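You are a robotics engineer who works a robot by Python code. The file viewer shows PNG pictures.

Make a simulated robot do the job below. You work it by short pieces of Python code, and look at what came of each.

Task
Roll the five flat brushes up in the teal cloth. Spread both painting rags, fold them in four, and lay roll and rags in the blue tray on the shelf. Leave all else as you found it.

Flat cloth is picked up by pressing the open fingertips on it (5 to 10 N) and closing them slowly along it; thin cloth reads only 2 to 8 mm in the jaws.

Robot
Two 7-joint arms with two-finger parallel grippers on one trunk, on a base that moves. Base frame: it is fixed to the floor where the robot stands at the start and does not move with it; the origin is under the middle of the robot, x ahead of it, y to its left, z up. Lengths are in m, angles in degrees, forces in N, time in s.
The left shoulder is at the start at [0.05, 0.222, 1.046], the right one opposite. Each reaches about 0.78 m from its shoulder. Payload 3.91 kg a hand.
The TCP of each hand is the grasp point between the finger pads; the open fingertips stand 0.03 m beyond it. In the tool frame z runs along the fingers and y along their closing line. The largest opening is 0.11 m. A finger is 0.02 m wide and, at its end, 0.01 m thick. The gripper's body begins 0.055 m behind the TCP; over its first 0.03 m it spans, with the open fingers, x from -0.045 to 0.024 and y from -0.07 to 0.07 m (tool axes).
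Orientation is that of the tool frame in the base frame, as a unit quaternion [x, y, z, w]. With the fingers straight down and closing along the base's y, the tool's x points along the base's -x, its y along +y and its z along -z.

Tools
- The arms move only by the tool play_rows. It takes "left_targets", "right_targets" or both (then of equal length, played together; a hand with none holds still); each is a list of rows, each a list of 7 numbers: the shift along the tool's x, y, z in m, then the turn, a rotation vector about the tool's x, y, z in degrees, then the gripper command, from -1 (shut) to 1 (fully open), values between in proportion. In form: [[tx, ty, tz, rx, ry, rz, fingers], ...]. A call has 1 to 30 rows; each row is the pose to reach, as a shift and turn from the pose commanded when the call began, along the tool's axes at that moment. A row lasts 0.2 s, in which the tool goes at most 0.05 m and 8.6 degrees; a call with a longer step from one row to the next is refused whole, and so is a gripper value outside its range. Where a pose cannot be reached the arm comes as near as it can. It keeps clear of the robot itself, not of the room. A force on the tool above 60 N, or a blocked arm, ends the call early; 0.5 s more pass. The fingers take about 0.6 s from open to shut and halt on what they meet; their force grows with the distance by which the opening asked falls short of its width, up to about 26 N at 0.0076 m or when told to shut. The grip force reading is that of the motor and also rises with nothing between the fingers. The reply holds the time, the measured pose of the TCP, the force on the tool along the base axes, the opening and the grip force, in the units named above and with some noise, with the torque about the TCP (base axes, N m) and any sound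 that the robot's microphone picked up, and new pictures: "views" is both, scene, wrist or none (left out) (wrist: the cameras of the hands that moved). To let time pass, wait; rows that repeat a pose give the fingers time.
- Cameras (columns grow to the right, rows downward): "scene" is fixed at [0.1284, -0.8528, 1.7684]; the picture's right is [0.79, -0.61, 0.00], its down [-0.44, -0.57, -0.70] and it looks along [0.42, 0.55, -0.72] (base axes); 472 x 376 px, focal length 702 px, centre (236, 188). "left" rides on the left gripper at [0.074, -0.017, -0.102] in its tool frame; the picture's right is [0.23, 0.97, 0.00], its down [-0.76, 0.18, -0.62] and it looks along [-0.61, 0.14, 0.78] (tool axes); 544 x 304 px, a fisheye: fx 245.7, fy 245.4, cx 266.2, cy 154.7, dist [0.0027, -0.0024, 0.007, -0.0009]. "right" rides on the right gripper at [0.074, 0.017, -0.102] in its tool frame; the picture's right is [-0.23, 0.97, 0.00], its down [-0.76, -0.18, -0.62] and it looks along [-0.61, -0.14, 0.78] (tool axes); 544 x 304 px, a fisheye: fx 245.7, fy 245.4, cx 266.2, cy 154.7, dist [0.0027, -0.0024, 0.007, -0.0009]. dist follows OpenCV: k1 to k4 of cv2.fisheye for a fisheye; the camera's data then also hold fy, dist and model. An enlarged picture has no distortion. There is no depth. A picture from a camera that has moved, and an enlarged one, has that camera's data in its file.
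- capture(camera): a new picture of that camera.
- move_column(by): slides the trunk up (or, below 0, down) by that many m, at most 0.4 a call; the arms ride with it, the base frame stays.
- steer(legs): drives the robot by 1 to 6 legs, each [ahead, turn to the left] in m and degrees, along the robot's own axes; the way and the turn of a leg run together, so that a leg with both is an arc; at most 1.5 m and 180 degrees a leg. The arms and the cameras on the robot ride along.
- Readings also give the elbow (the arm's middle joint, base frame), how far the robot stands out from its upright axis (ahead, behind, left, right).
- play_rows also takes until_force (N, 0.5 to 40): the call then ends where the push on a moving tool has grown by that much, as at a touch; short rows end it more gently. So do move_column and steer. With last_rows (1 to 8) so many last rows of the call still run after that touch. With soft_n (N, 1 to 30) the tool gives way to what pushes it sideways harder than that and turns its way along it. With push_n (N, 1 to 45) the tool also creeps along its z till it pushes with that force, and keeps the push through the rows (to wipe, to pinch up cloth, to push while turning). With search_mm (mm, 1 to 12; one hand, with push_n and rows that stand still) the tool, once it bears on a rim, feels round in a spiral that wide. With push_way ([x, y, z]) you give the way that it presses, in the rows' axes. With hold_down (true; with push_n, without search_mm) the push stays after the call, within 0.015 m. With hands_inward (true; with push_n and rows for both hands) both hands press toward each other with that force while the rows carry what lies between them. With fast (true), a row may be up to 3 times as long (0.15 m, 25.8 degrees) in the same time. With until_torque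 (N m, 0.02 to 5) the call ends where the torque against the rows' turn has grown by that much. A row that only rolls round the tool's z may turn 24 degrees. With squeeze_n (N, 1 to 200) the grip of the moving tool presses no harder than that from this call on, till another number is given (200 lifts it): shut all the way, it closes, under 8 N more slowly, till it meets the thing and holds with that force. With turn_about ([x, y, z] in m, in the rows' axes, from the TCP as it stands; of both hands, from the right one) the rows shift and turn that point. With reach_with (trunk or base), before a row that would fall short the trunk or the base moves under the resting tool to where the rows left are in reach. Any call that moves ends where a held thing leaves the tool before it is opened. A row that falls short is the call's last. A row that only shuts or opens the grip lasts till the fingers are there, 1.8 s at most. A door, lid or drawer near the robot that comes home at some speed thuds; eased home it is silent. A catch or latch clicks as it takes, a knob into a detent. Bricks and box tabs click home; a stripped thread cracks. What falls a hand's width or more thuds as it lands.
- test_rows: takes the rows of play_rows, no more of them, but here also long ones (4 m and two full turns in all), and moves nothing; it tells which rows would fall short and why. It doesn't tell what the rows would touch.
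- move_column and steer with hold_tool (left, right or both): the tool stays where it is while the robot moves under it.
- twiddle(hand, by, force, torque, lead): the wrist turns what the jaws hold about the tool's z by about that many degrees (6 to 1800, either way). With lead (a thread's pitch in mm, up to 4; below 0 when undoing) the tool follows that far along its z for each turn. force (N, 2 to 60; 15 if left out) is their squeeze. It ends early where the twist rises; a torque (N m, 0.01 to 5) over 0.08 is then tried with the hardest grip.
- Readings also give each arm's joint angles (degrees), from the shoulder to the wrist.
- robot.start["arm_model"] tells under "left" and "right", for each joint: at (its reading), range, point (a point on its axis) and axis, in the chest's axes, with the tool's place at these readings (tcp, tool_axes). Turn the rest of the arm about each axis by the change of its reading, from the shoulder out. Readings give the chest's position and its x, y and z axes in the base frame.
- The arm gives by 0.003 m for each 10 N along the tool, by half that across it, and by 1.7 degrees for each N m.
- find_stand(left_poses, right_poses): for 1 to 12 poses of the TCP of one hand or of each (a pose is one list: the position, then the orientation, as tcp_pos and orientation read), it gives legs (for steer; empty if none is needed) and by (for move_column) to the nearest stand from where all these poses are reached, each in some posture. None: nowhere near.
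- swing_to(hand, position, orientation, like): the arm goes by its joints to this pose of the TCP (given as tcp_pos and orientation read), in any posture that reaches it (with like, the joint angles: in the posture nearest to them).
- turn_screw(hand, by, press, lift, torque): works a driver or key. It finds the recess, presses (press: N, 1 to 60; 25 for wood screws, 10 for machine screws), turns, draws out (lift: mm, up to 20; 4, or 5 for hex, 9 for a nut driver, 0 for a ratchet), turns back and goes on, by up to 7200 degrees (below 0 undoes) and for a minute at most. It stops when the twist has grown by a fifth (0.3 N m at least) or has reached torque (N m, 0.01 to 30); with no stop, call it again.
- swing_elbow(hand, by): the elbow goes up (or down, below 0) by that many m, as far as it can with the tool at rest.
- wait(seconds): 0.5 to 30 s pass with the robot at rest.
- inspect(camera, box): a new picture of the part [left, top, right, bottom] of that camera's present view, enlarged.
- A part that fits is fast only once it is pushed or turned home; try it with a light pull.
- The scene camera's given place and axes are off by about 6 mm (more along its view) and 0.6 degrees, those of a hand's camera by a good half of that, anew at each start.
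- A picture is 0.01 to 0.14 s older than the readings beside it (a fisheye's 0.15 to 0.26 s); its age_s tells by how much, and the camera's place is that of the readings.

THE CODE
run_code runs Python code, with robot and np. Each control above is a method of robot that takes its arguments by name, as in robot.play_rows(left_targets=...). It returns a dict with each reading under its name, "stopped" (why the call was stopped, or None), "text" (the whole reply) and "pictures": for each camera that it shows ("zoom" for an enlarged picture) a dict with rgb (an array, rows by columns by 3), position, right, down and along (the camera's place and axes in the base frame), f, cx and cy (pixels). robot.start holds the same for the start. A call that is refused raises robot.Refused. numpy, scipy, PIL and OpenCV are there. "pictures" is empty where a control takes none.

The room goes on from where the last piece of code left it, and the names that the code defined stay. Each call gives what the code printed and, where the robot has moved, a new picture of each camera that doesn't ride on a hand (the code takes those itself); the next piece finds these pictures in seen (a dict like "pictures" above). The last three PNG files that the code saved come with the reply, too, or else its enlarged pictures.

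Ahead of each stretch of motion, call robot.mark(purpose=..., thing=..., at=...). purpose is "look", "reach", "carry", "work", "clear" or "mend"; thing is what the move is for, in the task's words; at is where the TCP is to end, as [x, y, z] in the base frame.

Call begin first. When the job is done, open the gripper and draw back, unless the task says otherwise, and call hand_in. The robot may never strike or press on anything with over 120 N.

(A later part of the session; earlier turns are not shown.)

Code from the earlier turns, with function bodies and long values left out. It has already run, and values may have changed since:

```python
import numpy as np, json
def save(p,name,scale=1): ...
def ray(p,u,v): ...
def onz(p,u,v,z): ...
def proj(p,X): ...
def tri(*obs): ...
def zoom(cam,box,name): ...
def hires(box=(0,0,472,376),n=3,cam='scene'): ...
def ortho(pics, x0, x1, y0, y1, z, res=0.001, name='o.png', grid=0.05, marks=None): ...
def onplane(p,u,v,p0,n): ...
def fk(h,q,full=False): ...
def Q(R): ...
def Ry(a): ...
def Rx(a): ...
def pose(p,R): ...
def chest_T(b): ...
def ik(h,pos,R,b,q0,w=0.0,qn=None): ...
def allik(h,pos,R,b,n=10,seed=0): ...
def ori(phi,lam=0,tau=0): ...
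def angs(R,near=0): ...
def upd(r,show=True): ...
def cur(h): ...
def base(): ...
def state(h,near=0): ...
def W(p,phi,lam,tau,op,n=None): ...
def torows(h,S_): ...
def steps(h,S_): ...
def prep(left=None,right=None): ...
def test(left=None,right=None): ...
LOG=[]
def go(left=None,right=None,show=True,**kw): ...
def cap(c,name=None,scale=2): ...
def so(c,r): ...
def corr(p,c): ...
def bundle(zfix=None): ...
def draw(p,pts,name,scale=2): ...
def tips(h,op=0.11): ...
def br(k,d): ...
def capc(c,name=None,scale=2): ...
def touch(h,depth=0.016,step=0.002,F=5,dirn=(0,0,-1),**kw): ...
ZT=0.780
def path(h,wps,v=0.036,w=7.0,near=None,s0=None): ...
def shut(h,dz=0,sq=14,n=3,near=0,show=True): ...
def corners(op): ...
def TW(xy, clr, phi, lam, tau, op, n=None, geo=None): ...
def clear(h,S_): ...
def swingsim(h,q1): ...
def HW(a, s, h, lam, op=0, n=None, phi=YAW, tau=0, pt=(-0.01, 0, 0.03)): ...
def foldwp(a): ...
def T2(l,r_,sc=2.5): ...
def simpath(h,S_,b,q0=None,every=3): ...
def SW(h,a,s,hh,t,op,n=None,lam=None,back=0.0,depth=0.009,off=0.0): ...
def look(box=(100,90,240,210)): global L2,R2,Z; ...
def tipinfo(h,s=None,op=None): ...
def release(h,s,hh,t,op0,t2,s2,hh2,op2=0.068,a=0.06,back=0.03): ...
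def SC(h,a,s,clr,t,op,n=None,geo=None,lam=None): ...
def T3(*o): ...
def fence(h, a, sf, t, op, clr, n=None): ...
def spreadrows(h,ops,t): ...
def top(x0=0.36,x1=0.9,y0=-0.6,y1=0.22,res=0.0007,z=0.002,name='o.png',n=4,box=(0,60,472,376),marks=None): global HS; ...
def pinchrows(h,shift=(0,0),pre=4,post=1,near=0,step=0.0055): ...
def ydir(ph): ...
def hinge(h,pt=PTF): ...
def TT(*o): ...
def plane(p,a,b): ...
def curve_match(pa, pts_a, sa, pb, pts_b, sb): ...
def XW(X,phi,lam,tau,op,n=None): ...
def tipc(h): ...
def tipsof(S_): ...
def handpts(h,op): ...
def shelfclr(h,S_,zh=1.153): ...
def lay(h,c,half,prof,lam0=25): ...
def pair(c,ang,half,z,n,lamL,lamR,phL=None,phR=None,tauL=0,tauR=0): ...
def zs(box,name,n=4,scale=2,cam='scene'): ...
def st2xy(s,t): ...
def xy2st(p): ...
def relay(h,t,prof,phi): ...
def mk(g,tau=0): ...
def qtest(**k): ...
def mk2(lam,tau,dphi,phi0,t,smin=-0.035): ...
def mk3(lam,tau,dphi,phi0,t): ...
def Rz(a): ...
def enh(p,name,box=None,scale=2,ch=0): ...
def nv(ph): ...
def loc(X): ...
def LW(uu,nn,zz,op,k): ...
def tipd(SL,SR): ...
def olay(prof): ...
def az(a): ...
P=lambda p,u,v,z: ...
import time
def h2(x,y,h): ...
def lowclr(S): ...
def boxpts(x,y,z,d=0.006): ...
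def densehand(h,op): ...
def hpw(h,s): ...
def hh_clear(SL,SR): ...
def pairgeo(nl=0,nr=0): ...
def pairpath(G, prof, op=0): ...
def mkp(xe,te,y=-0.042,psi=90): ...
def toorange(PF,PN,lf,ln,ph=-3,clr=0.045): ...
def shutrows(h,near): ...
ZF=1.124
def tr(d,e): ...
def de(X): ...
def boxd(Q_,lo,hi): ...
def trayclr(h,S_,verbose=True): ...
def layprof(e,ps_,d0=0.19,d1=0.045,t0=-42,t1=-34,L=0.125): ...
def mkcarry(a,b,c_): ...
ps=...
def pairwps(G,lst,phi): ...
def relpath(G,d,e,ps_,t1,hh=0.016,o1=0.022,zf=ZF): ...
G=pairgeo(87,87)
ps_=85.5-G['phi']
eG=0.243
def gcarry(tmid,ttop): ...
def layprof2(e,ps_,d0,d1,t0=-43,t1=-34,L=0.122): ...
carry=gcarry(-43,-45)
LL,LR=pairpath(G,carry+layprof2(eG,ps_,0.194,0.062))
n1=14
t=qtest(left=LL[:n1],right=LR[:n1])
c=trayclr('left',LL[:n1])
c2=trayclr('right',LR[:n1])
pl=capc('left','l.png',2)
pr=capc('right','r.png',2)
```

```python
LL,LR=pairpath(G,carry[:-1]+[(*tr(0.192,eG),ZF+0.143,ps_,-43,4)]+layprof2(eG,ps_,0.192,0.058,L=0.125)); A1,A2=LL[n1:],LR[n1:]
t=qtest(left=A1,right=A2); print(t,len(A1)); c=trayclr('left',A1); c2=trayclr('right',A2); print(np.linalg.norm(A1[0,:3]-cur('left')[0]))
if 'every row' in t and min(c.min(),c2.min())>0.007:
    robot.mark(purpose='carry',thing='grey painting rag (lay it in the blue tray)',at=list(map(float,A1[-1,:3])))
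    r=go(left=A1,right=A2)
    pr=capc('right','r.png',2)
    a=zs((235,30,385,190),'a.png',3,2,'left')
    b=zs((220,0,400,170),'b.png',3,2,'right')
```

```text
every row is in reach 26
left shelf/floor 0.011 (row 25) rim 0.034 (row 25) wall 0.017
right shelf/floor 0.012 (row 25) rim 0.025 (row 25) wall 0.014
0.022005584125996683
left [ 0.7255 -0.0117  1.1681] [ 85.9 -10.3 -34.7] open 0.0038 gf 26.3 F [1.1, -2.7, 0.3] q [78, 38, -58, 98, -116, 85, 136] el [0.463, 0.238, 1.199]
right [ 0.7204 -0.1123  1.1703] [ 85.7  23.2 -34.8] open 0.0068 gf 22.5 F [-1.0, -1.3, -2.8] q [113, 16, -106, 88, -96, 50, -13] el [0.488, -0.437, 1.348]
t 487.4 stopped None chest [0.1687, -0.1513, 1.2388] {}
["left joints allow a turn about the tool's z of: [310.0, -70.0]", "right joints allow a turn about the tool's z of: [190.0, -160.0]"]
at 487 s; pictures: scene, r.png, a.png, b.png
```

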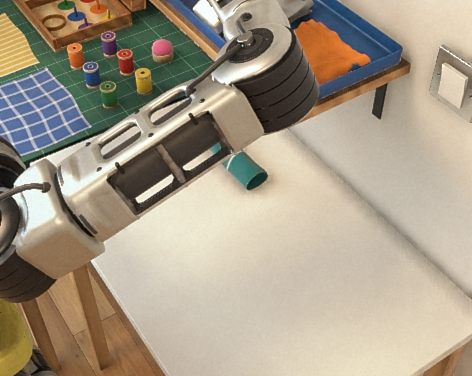

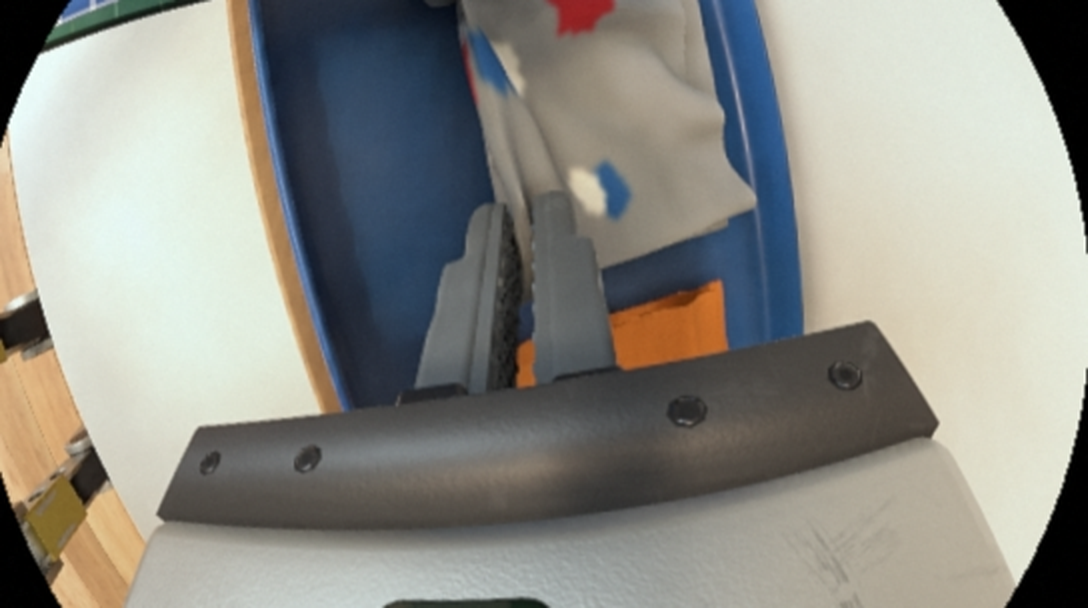

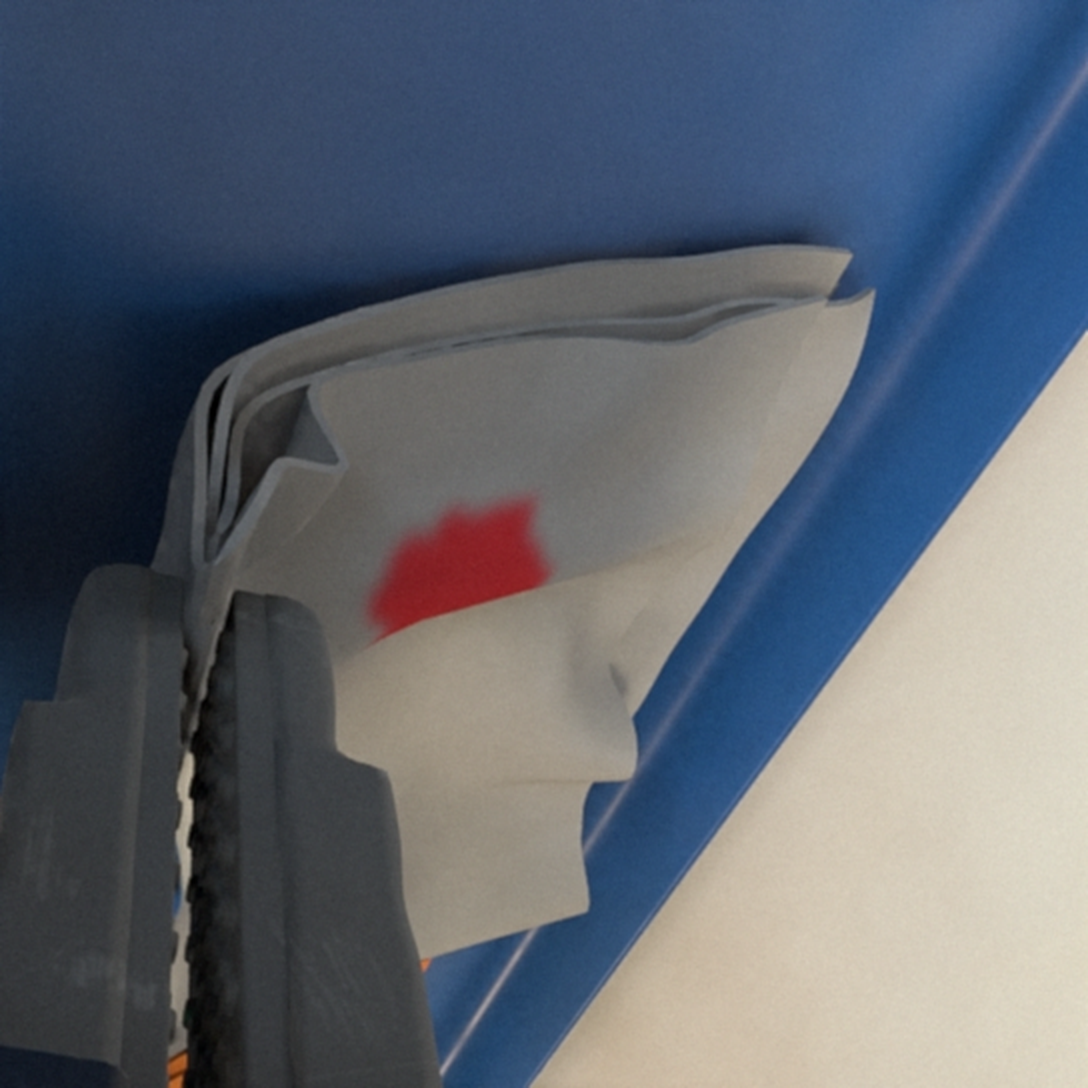

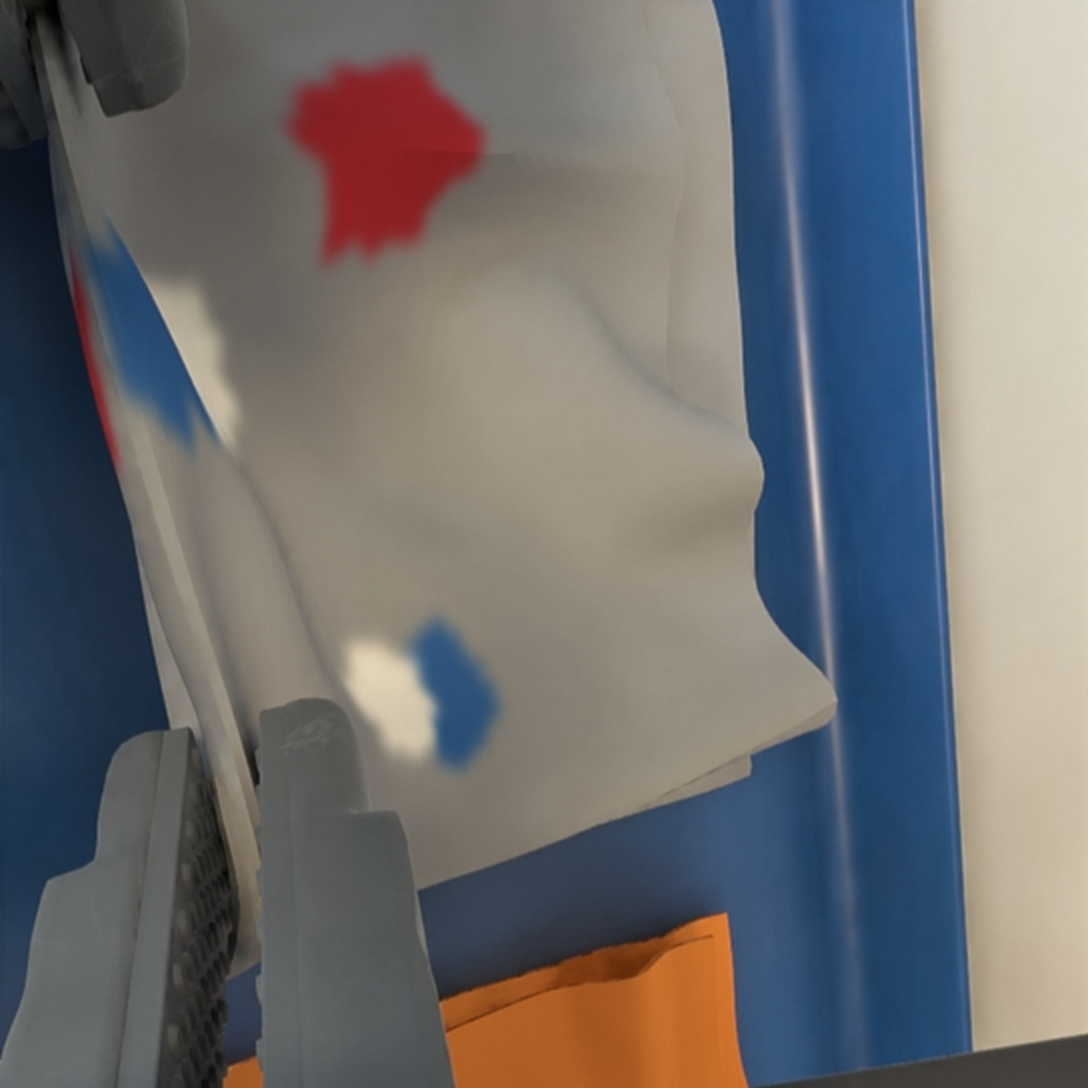

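```python
lst=relpath(G,0.054,eG,ps_,-34)
WL,WR=pairwps(G,lst,85.5)
SL=path('left',WL,near=87); SR=path('right',WR,near=87)
t=qtest(left=SL,right=SR); print(t); c=trayclr('left',SL); c2=trayclr('right',SR)
if 'every row' in t and min(c[:,1].min(),c2[:,1].min())>0.0095 and min(c[:,0].min(),c2[:,0].min())>0.003:
    robot.mark(purpose='clear',thing='grey painting rag',at=list(map(float,SL[-1,:3])))
    r=go(left=SL,right=SR)
    pl=capc('left','l.png',2); pr=capc('right','r.png',2)
    a=zs((235,60,385,220),'a.png',3,2,'left')
```

```text
every row is in reach
left shelf/floor 0.004 (row 3) rim 0.018 (row 8) wall 0.137
right shelf/floor 0.005 (row 3) rim 0.021 (row 8) wall 0.134
left [ 0.6814 -0.0085  1.2285] [ 85.3  -9.8 -32.9] open 0.0301 gf 0.0 F [1.0, 0.0, -0.3] q [86, 39, -55, 104, -108, 95, 140] el [0.462, 0.245, 1.232]
right [ 0.6769 -0.1088  1.2294] [ 85.2  23.7 -32.8] open 0.0302 gf 0.0 F [0.0, -2.8, -1.6] q [120, 18, -101, 93, -90, 58, -11] el [0.471, -0.446, 1.379]
t 489.9 stopped None chest [0.169, -0.1515, 1.239] {}
["left joints allow a turn about the tool's z of: [310.0, -30.0]", "right joints allow a turn about the tool's z of: [180.0, -160.0]"]
at 490 s; pictures: scene, l.png, r.png, a.png
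```

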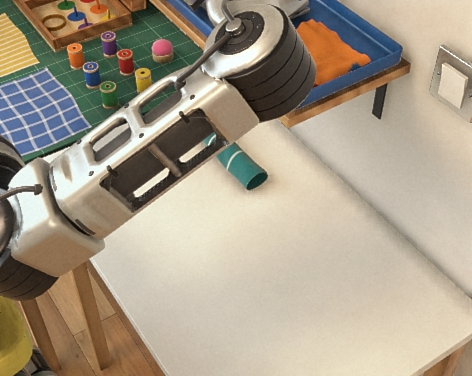

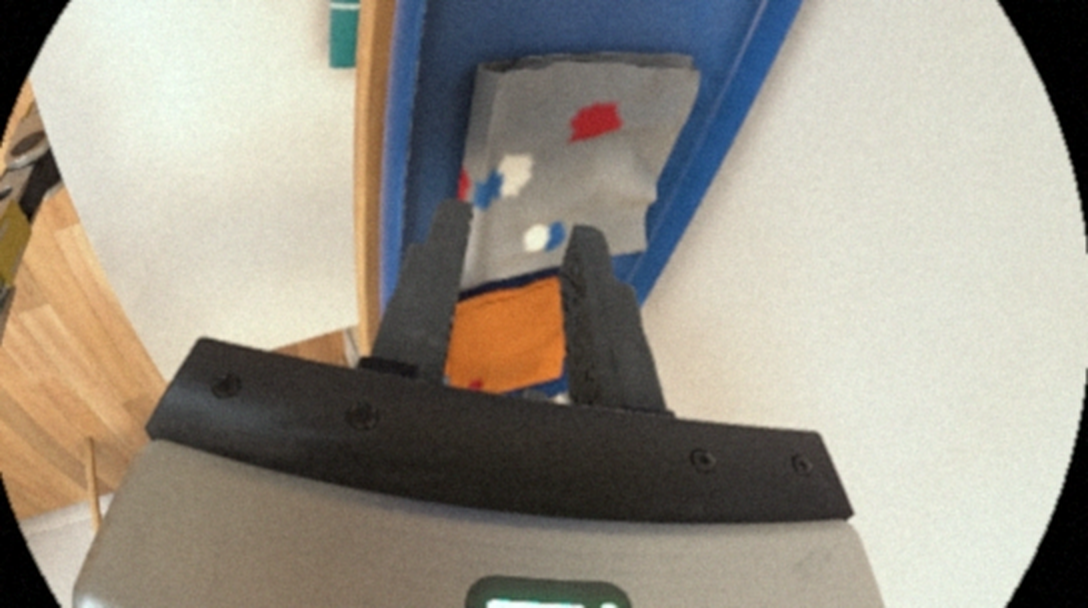

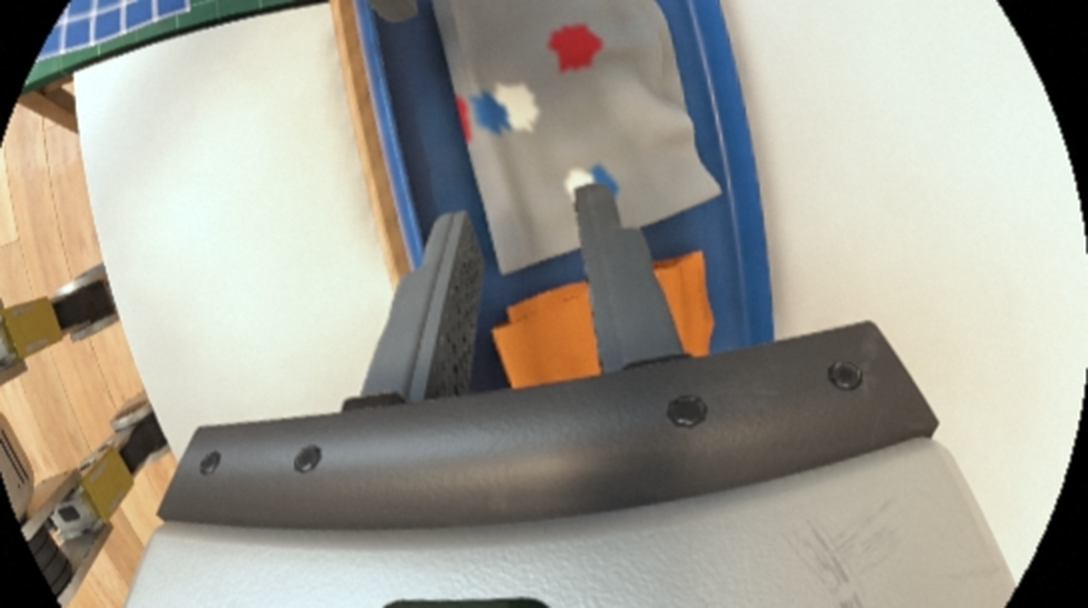

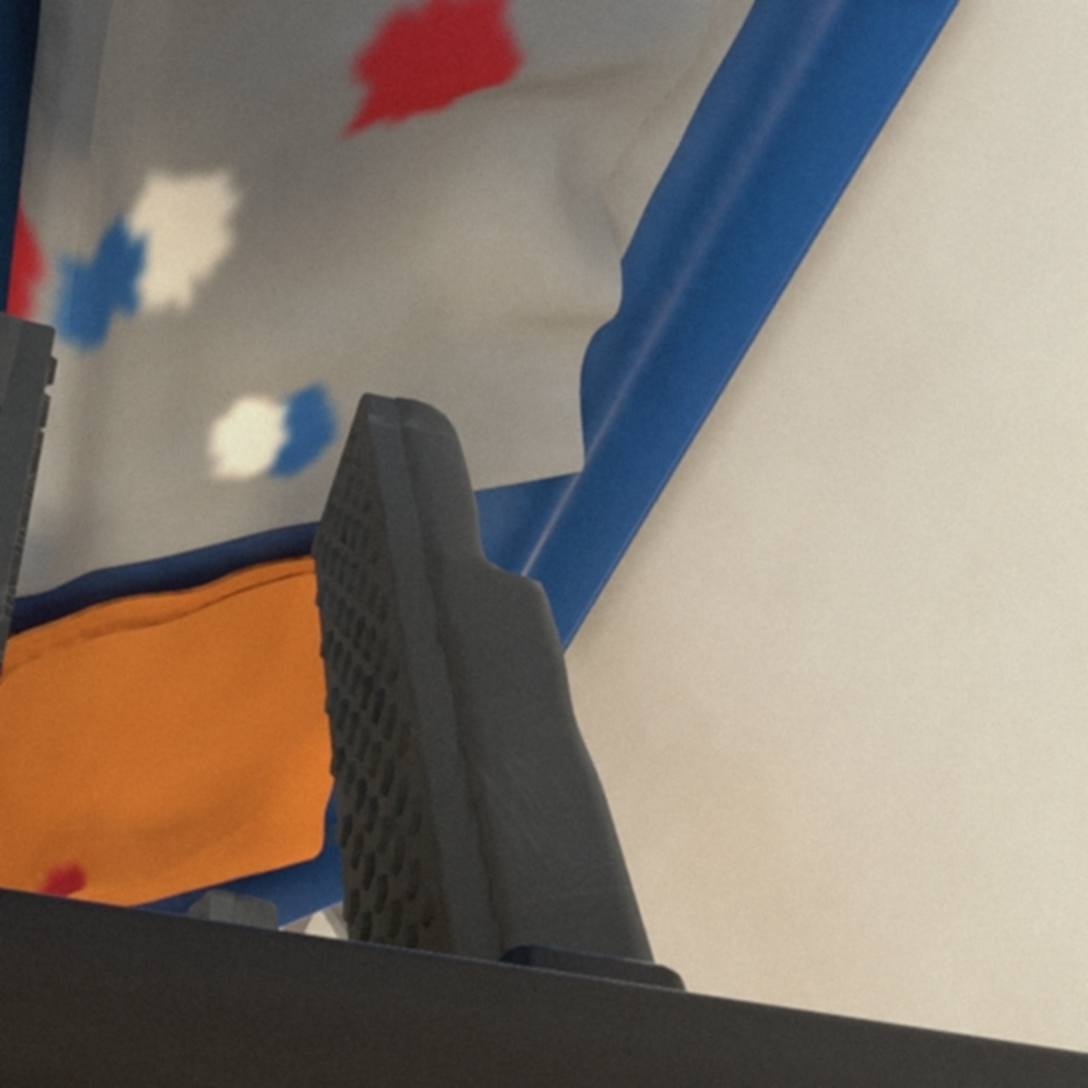

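```python
print('grey',[de(P(pl,u,v,1.13)).round(3) for u,v in ((478,67),(699,70),(646,251))],[de(P(pr,u,v,1.13)).round(3) for u,v in ((503,274),(722,193),(464,130))])
print('grey hem corner',TT((pl,646,251,2),(pr,722,193,2)),'red',TT((pl,596,120,2),(pr,575,47,2)),'blue',TT((pl,488,188,2),(pr,489,111,2)))
b=zs((225,110,375,200),'b.png',3,2,'right')
cs=np.array(ps['position'])
def sray(x,y,z=1.134): d=np.array([x,y,z])-cs; return d/np.linalg.norm(d)
for z in (1.13,1.14,1.15,1.16):
    d=sray(0.700,-0.142); X=cs+d*(z-cs[2])/d[2]; print(z,X.round(3),P(pr,494,328,z).round(3))
```

```text
grey [array([0.037, 0.309]), array([0.172, 0.313]), array([0.206, 0.163])] [array([0.042, 0.177]), array([0.195, 0.188]), array([0.039, 0.245])]
grey hem corner (array([ 0.8405, -0.1207,  1.1506]), [0.0005, 0.0005]) red (array([ 0.7834, -0.0257,  1.1308]), [0.0004, 0.0004]) blue (array([ 0.7234, -0.0508,  1.1368]), [0.0, 0.0])
1.13 [ 0.704 -0.138  1.13 ] [ 0.697 -0.146  1.13 ]
1.14 [ 0.695 -0.149  1.14 ] [ 0.694 -0.142  1.14 ]
1.15 [ 0.686 -0.16   1.15 ] [ 0.691 -0.139  1.15 ]
1.16 [ 0.677 -0.171  1.16 ] [ 0.687 -0.136  1.16 ]
at 490 s; pictures: b.png
```

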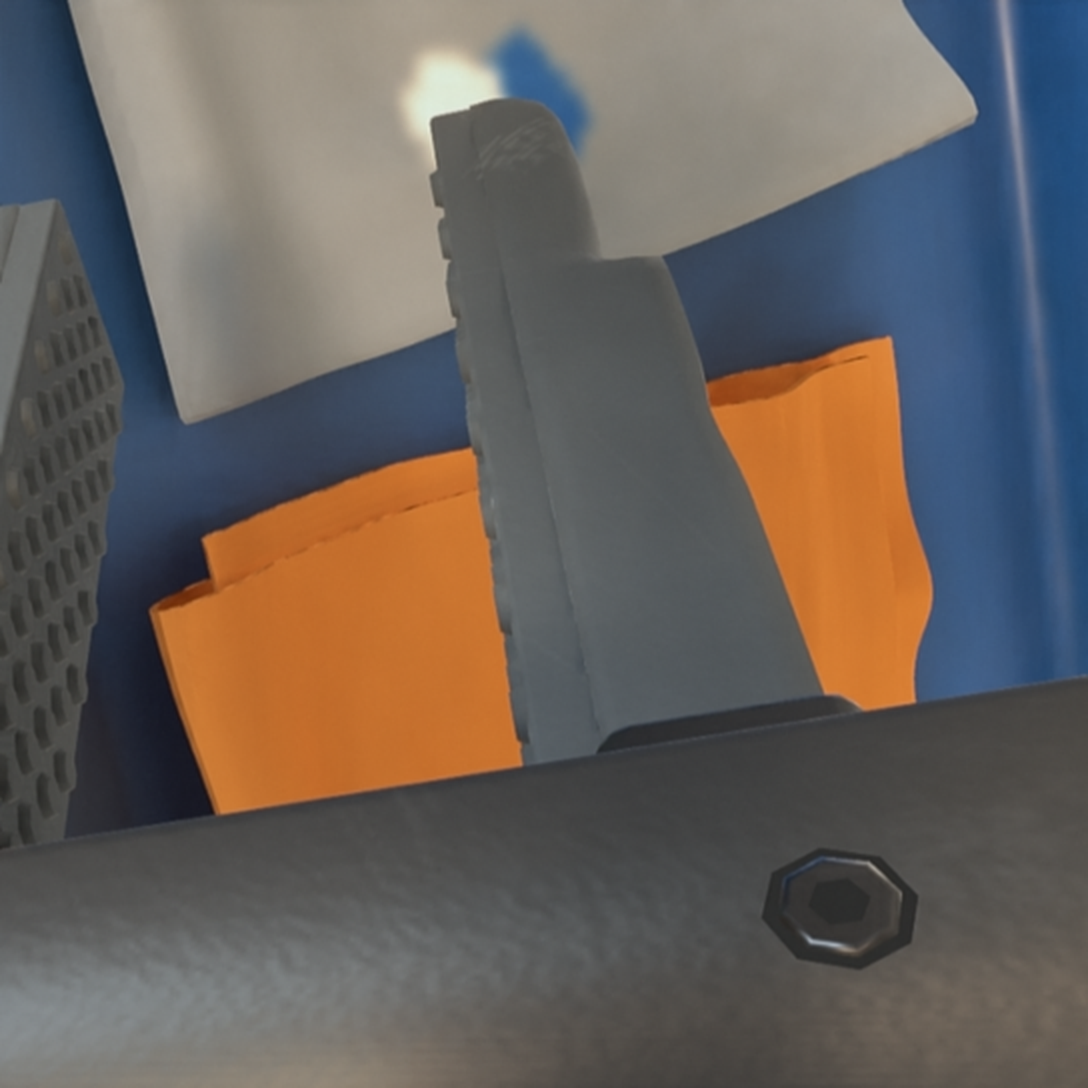

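```python
w1=zs((100,0,444,120),'w1.png',2,2,'right')
w2=zs((100,0,444,120),'w2.png',2,2,'left')
print(w1['f'],w2['f'])
```

```text
268.3 268.3
at 490 s; pictures: w1.png, w2.png
```

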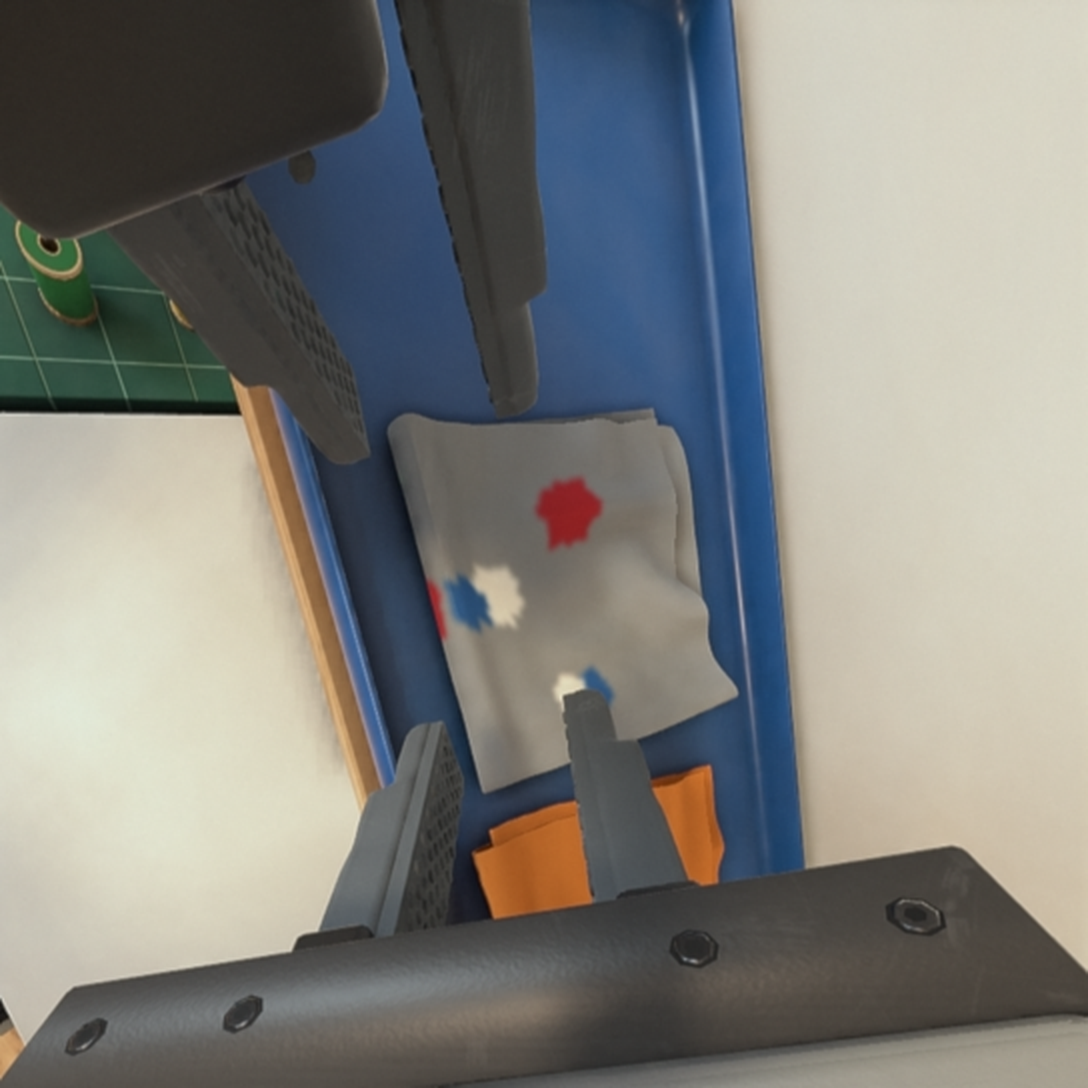

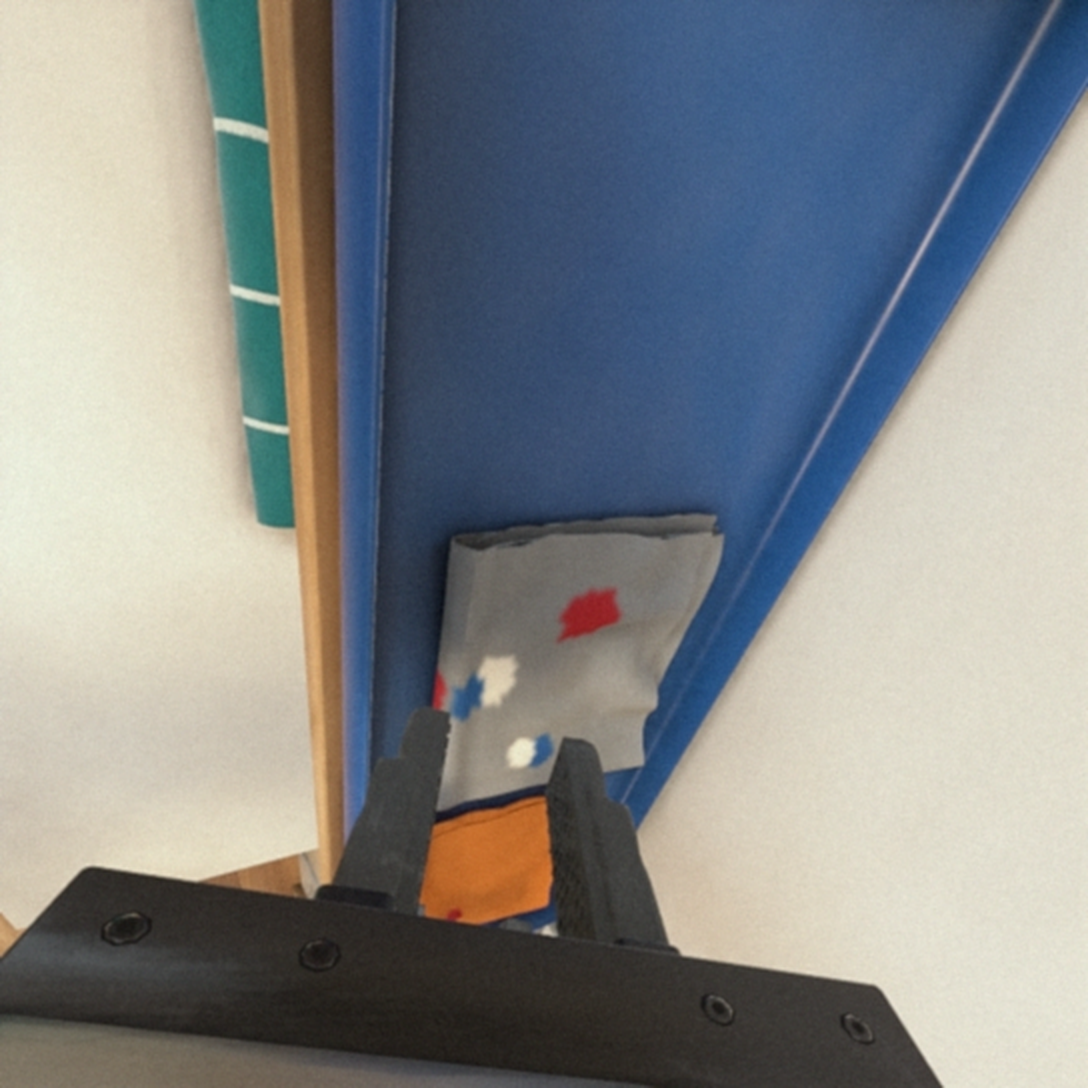

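```python
print('back-left floor corner',de(P(w1,684,20,1.126)),'rim',de(P(w1,730,3,1.151)),'top of left wide view',de(P(w2,700,2,1.126)),de(P(w2,420,2,1.126)))
w3=zs((130,0,430,20),'w3.png',2,2,'right')
g=zs((222,145,282,200),'g.png',4,2)
```

```text
back-left floor corner [0.2116 0.4652] rim [0.2073 0.4462] top of left wide view [0.0839 0.4227] [0.0184 0.4047]
at 490 s; pictures: w3.png, g.png
```

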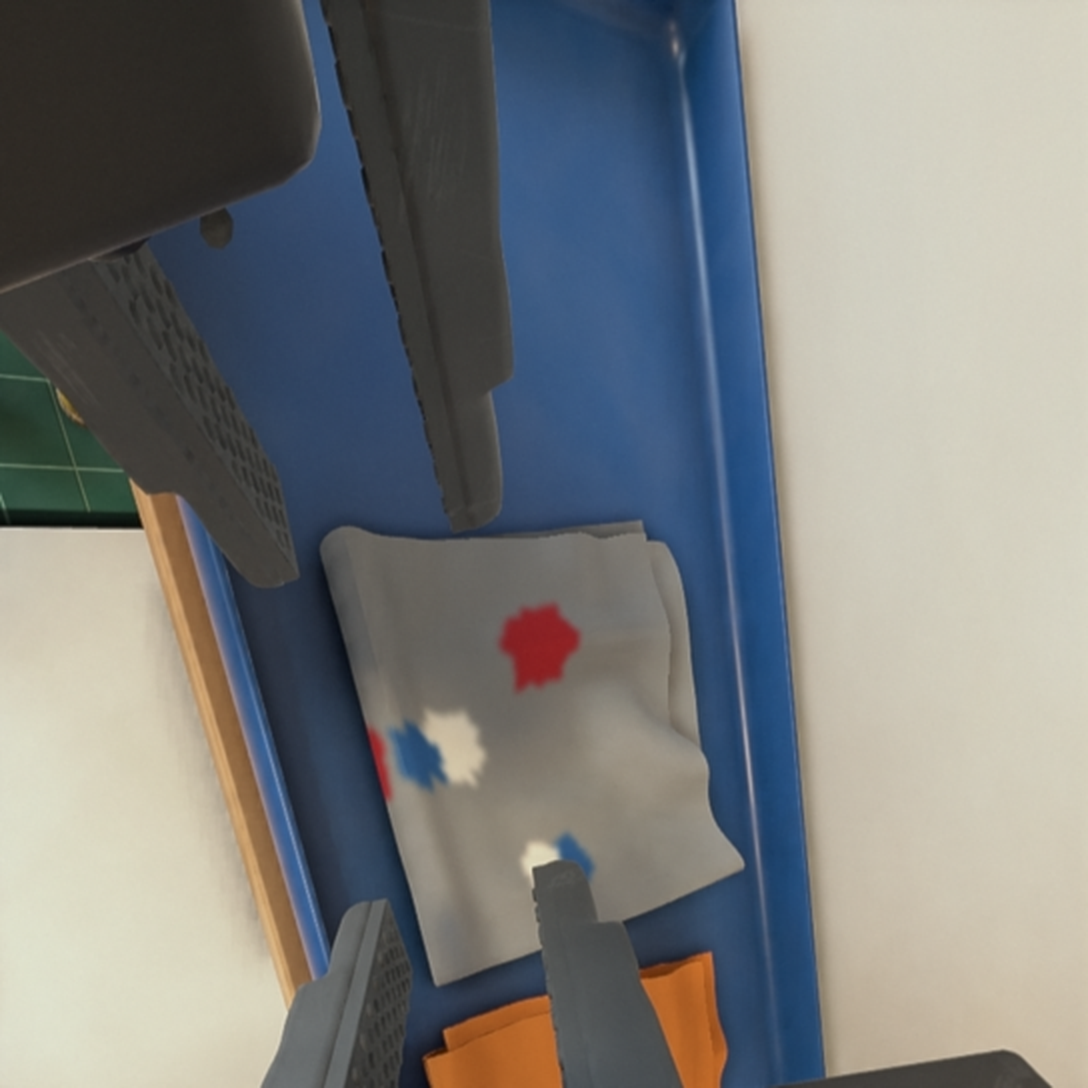

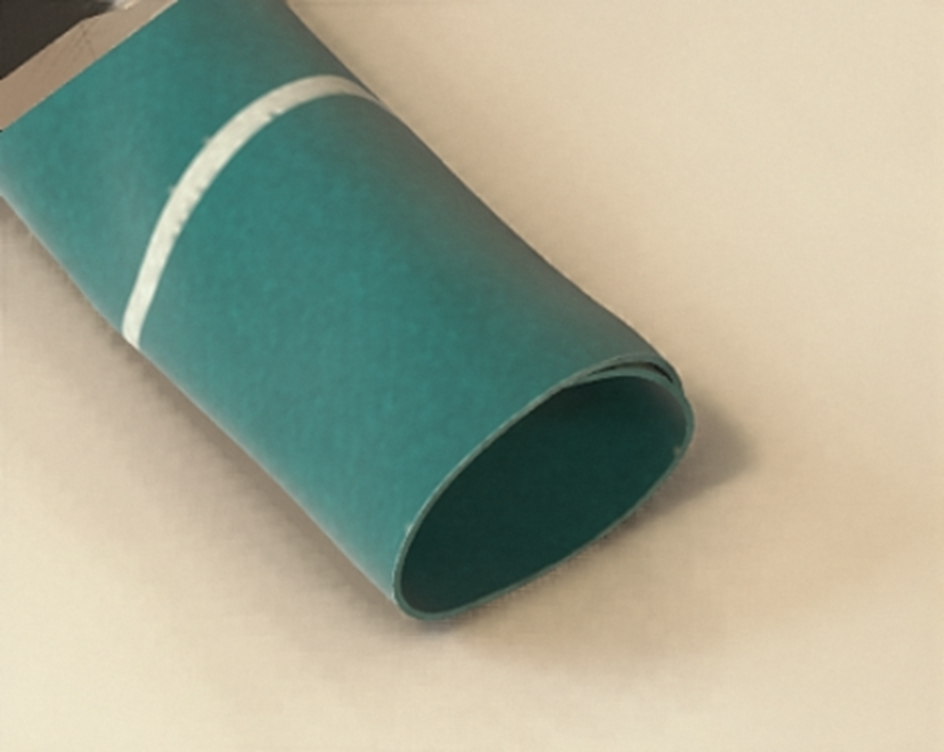

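```python
RC=np.array([0.757,0.012])
for ta in (0,-8,-15,-22):
    S_=path('left',[XW([0.62,0.0,1.22],85.5,0,ta,0.034,3),XW([*tr(0.03,0.307),1.205],85.5,0,ta,0.034,3),XW([*tr(0.042,0.307),ZF+0.016],85.5,0,ta,0.034,3)],near=87)
    print(ta,qtest(left=S_)[:260])
for ta in (0,-10):
    S_=path('left',[XW([0.57,0.0,1.17],85.5,0,-20,0.06,4),XW([0.60,0.005,0.86+0.19],85.5,0,ta,0.078,4),XW([*RC,0.838+0.19],85.5,0,ta,0.078,4),XW([*RC,0.783+0.19],85.5,0,ta,0.078,3)],near=87)
    print('table',ta,qtest(left=S_)[:260])
```

```text
0 every row is in reach
-8 every row is in reach
-15 every row is in reach
-22 every row is in reach
table 0 every row is in reach
table -10 every row is in reach
at 490 s; pictures: scene
```

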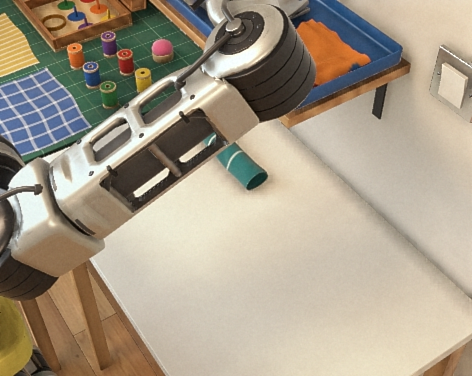

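```python
SL=path('left',[XW([0.625,-0.005,1.195],85.5,-6,-31,0.045,3),XW([0.585,0.012,1.13],85.5,-2,-28,0.065,3),XW([0.595,0.02,1.05],85.5,0,-25,0.078,6)],near=87)
SR=path('right',[XW([0.615,-0.135,1.20],85.5,22,-30,0.03,3),XW([0.555,-0.25,1.15],85.5,17,-24,0.03,3),XW([0.51,-0.45,1.045],85.5,10,-15,0.03,6)],near=87)
t=qtest(left=SL,right=SR); print(t,len(SL),len(SR)); hc=hh_clear(SL,SR); print(hc.min())
dn=lambda S_,dz: np.array([S_[-1]-[0,0,a,0,0,0,0] for a in np.linspace(0,dz,6)])
c=trayclr('left',np.r_[SL,dn(SL,0.192)]); c2=trayclr('right',np.r_[SR,dn(SR,0.192)]); print(lowclr(dn(SL,0.192)).min(),lowclr(dn(SR,0.192)).min())
if 'every row' in t and min(c.min(),c2.min())>0.015 and hc.min()>0.008:
    robot.mark(purpose='reach',thing='roll of brushes in the teal cloth',at=[0.757,0.012,0.813])
    r=go(left=SL,right=SR)
    if r['stopped'] is None and r['left_elbow'][0]<0.56:
        r=robot.move_column(by=-0.192); LOG.append(r['text']); upd(r,True)
    o=top(0.63,0.90,-0.33,0.02,res=0.00036,z=1.134-ZT,name='o.png',box=(170,0,410,120))
    g=zs((160,85,280,200),'g.png',4,2)
```

```text
every row is in reach 12 12
0.010952379350010394
left shelf/floor 0.033 (row 11) rim 0.043 (row 0) wall 0.200
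right shelf/floor 0.064 (row 0) rim 0.041 (row 0) wall 0.197
0.05813694169818717 0.06536984936767676
left [0.582  0.0206 1.0782] [ 85.4  -0.1 -24.9] open 0.0781 gf 0.0 F [-0.7, -1.0, -1.5] q [69, 51, -64, 129, -118, 96, 156] el [0.41, 0.291, 1.175]
right [ 0.5006 -0.4546  1.0745] [ 85.4   9.9 -15.2] open 0.0302 gf 0.0 F [-0.6, -1.6, -1.2] q [120, 91, -116, 136, -92, 76, -41] el [0.232, -0.672, 1.238]
t 493.4 stopped None chest [0.1687, -0.1514, 1.2393] {}
["left joints allow a turn about the tool's z of: [340.0, -30.0]", "right joints allow a turn about the tool's z of: [210.0, -130.0]"]
left [0.5823 0.0201 0.8869] [ 85.4  -0.2 -24.9] open 0.0781 gf 0.1 F [-1.0, 0.3, -1.5] q [70, 51, -65, 129, -117, 96, 156] el [0.411, 0.291, 0.986]
right [ 0.5012 -0.4546  0.8831] [ 85.4   9.7 -15.2] open 0.0302 gf 0.0 F [-0.6, -1.4, -1.4] q [120, 91, -116, 136, -92, 76, -41] el [0.232, -0.672, 1.046]
t 496.2 stopped None chest [0.1687, -0.1514, 1.0474] {}
at 496 s; pictures: scene, o.png, g.png
```

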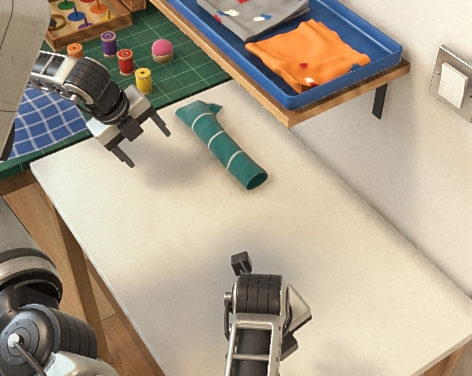

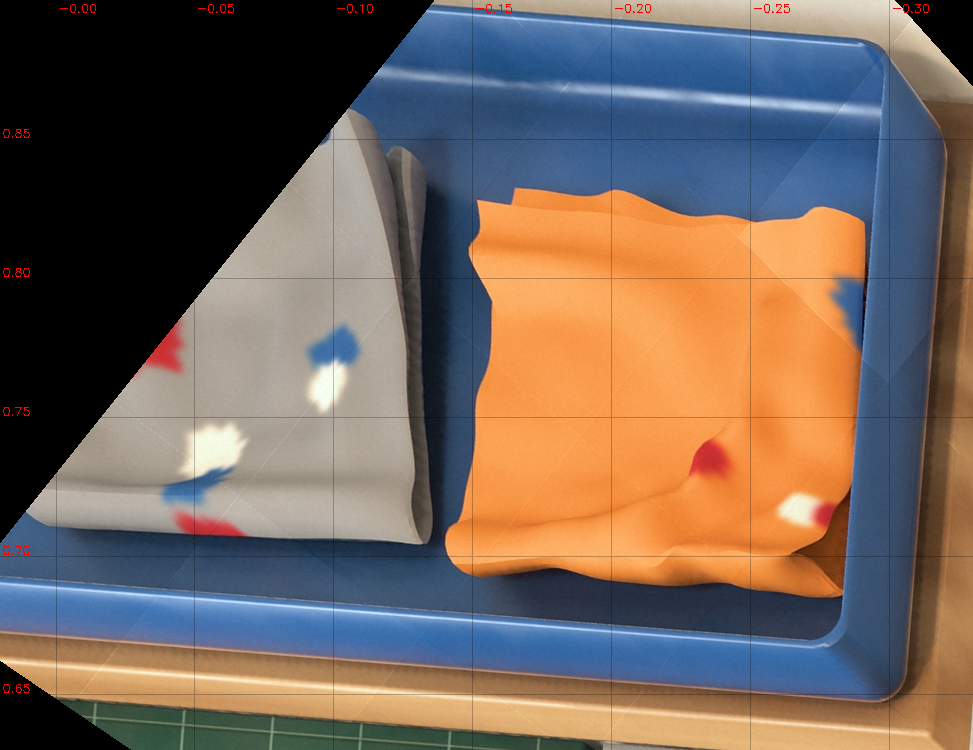

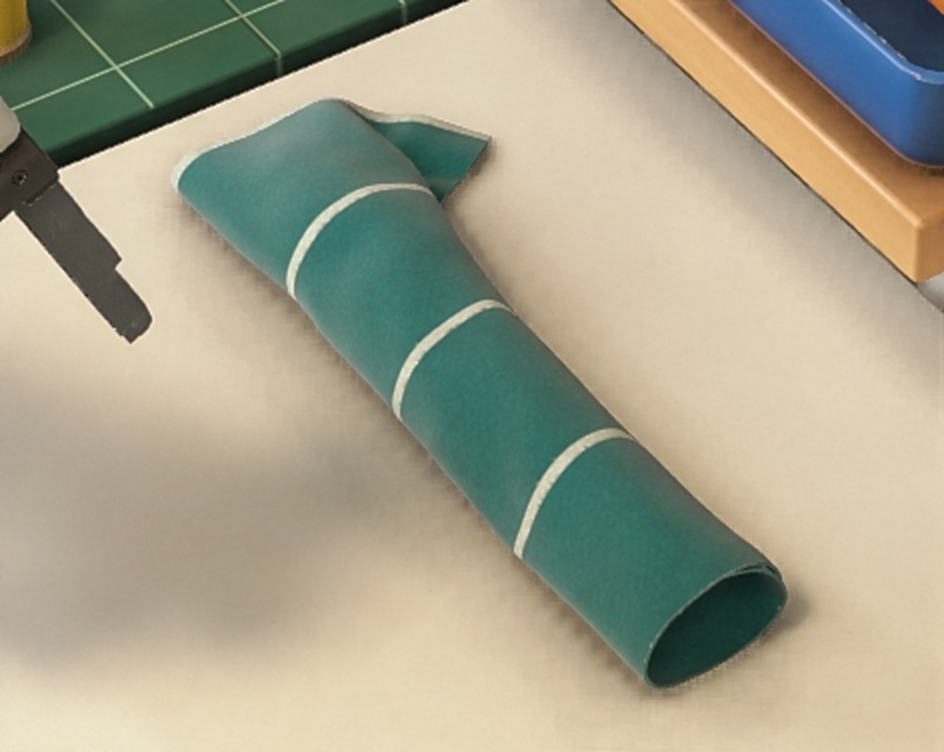

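```python
o=top(0.68,0.86,-0.17,0.20,res=0.00035,z=0.02,name='o.png',box=(160,85,280,200))
w2=zs((200,0,544,200),'w2.png',2,2,'left')
pl=capc('left','l.png',2)
```

```text
at 496 s; pictures: o.png, w2.png, l.png
```

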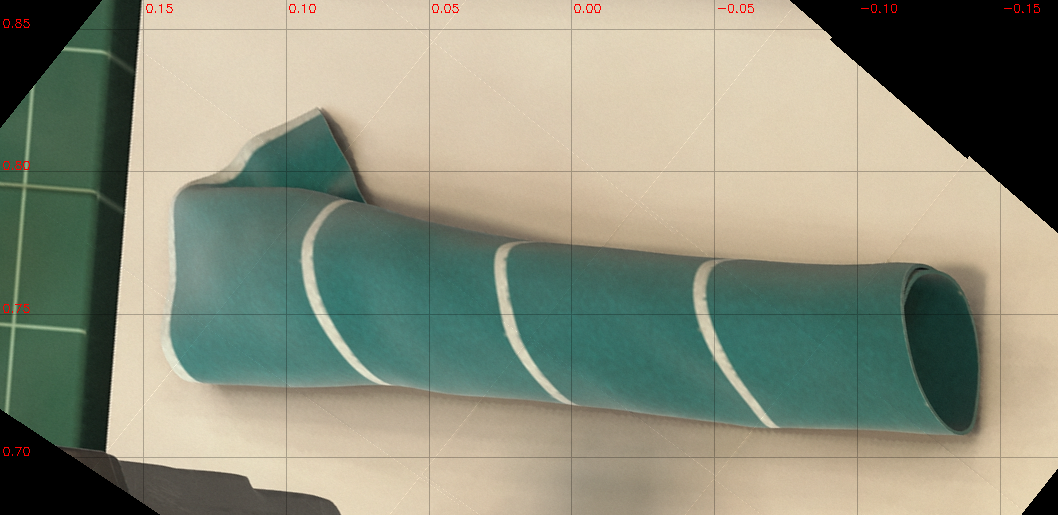

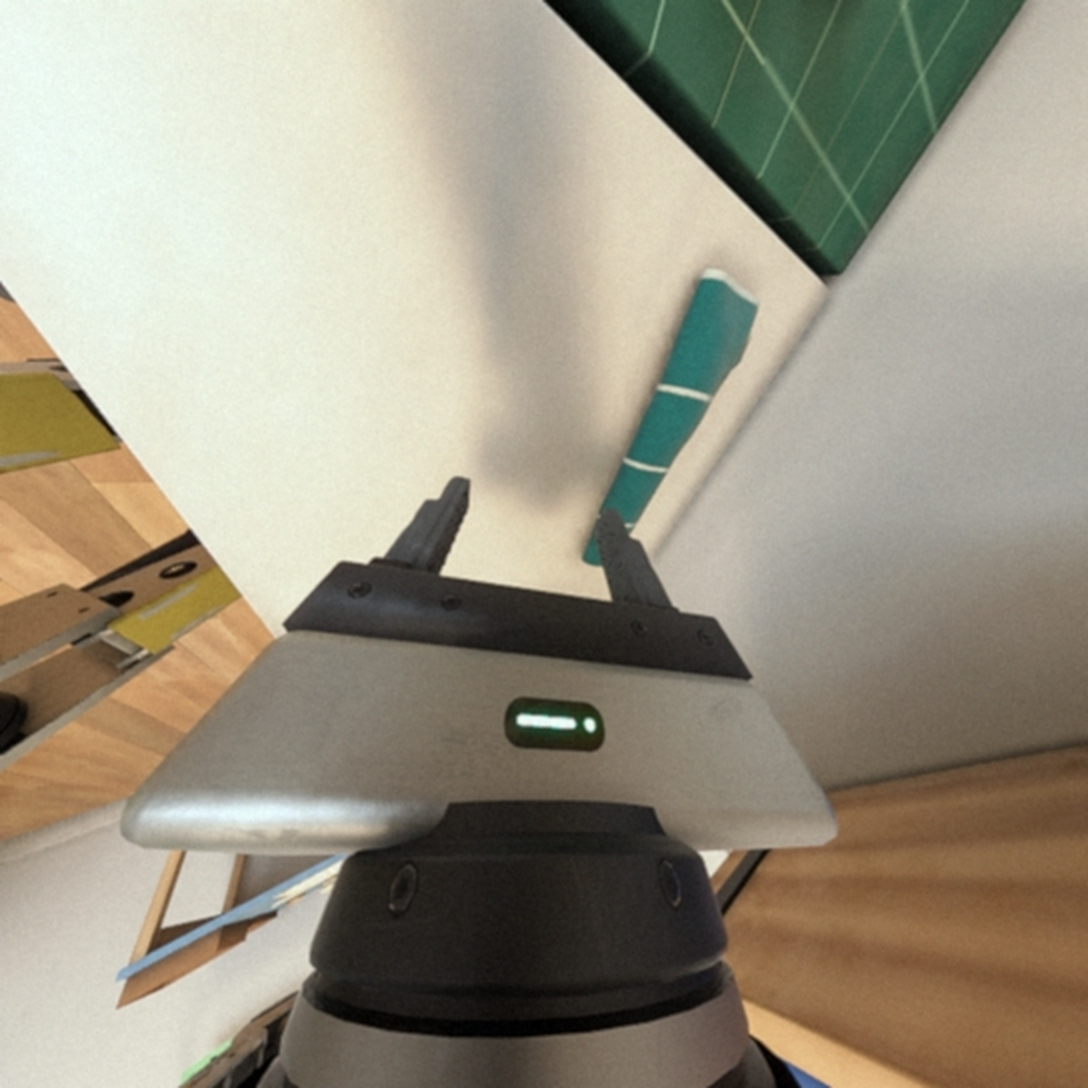

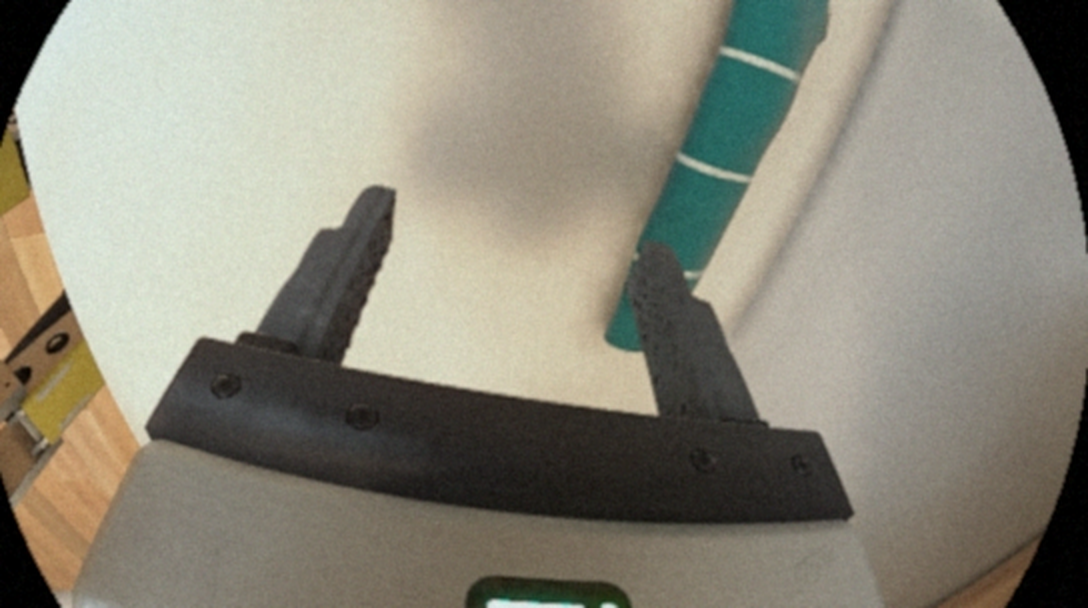

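```python
cs=np.array(ps['position']); cl=np.array(pl['position'])
def ang_xz(c,X): return np.arctan2(X[0]-c[0],c[2]-X[2])
aS=[ang_xz(cs,[x,0,0.80]) for x in (0.7195,0.7755)]
aL=[ang_xz(cl,P(pl,u,v,0.80)) for u,v in ((678,155),(752,180))]
# centre: the two middle rays meet
A=np.array([[1,np.tan(np.mean(aS))],[1,np.tan(np.mean(aL))]]); b_=np.array([cs[0]+cs[2]*np.tan(np.mean(aS)),cl[0]+cl[2]*np.tan(np.mean(aL))])
cx,cz=np.linalg.solve(A,b_); print('centre',cx,cz,'D scene',np.hypot(cx-cs[0],cz-cs[2])*(aS[1]-aS[0]),'D left',np.hypot(cx-cl[0],cz-cl[2])*(aL[1]-aL[0]),np.degrees(aS),np.degrees(aL))
print(P(pl,678,155,0.79),P(pl,752,180,0.815))
RC=np.array([0.749,0.010])
SL=path('left',[XW([0.68,0.014,0.838],85,0,-25,0.078,4),XW([0.734,0.011,0.826],85,0,-20,0.078,3),XW([0.747,0.010,0.803],84.5,0,-8,0.078,3),XW([*RC,ZT+0.0035],84.5,0,0,0.078,3)],near=87)
print(qtest(left=SL)); c=trayclr('left',SL); print(c[:,0].round(3)); print(lowclr(SL).round(3))
def rollclr(S_,c0=(0.749,0.802),r_=0.026):
    out=[]
    for s in S_:
        X=hpw('left',s); out.append((np.hypot(X[:,0]-c0[0]-0.08*(X[:,1]-0.01),X[:,2]-c0[1])-r_).min())
    return np.array(out)
print(rollclr(SL).round(3))
```

```text
centre 0.7525113775280576 0.7915755078326581 D scene 0.04759478581799815 D left 0.046437672693973434 [31.381  33.7403] [45.6664 54.9709]
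[0.721  0.0146 0.79  ] [0.7595 0.0126 0.815 ]
every row is in reach
left shelf/floor 0.008 (row 5) rim 0.030 (row 5) wall 0.079
[0.098 0.086 0.069 0.053 0.032 0.008 0.009 0.014 0.02  0.028 0.036 0.044
 0.052]
[0.054 0.048 0.043 0.038 0.035 0.033 0.03  0.026 0.021 0.016 0.012 0.008
 0.003]
[0.086 0.066 0.049 0.036 0.024 0.018 0.017 0.015 0.012 0.011 0.012 0.013
 0.013]
at 496 s; pictures: scene
```

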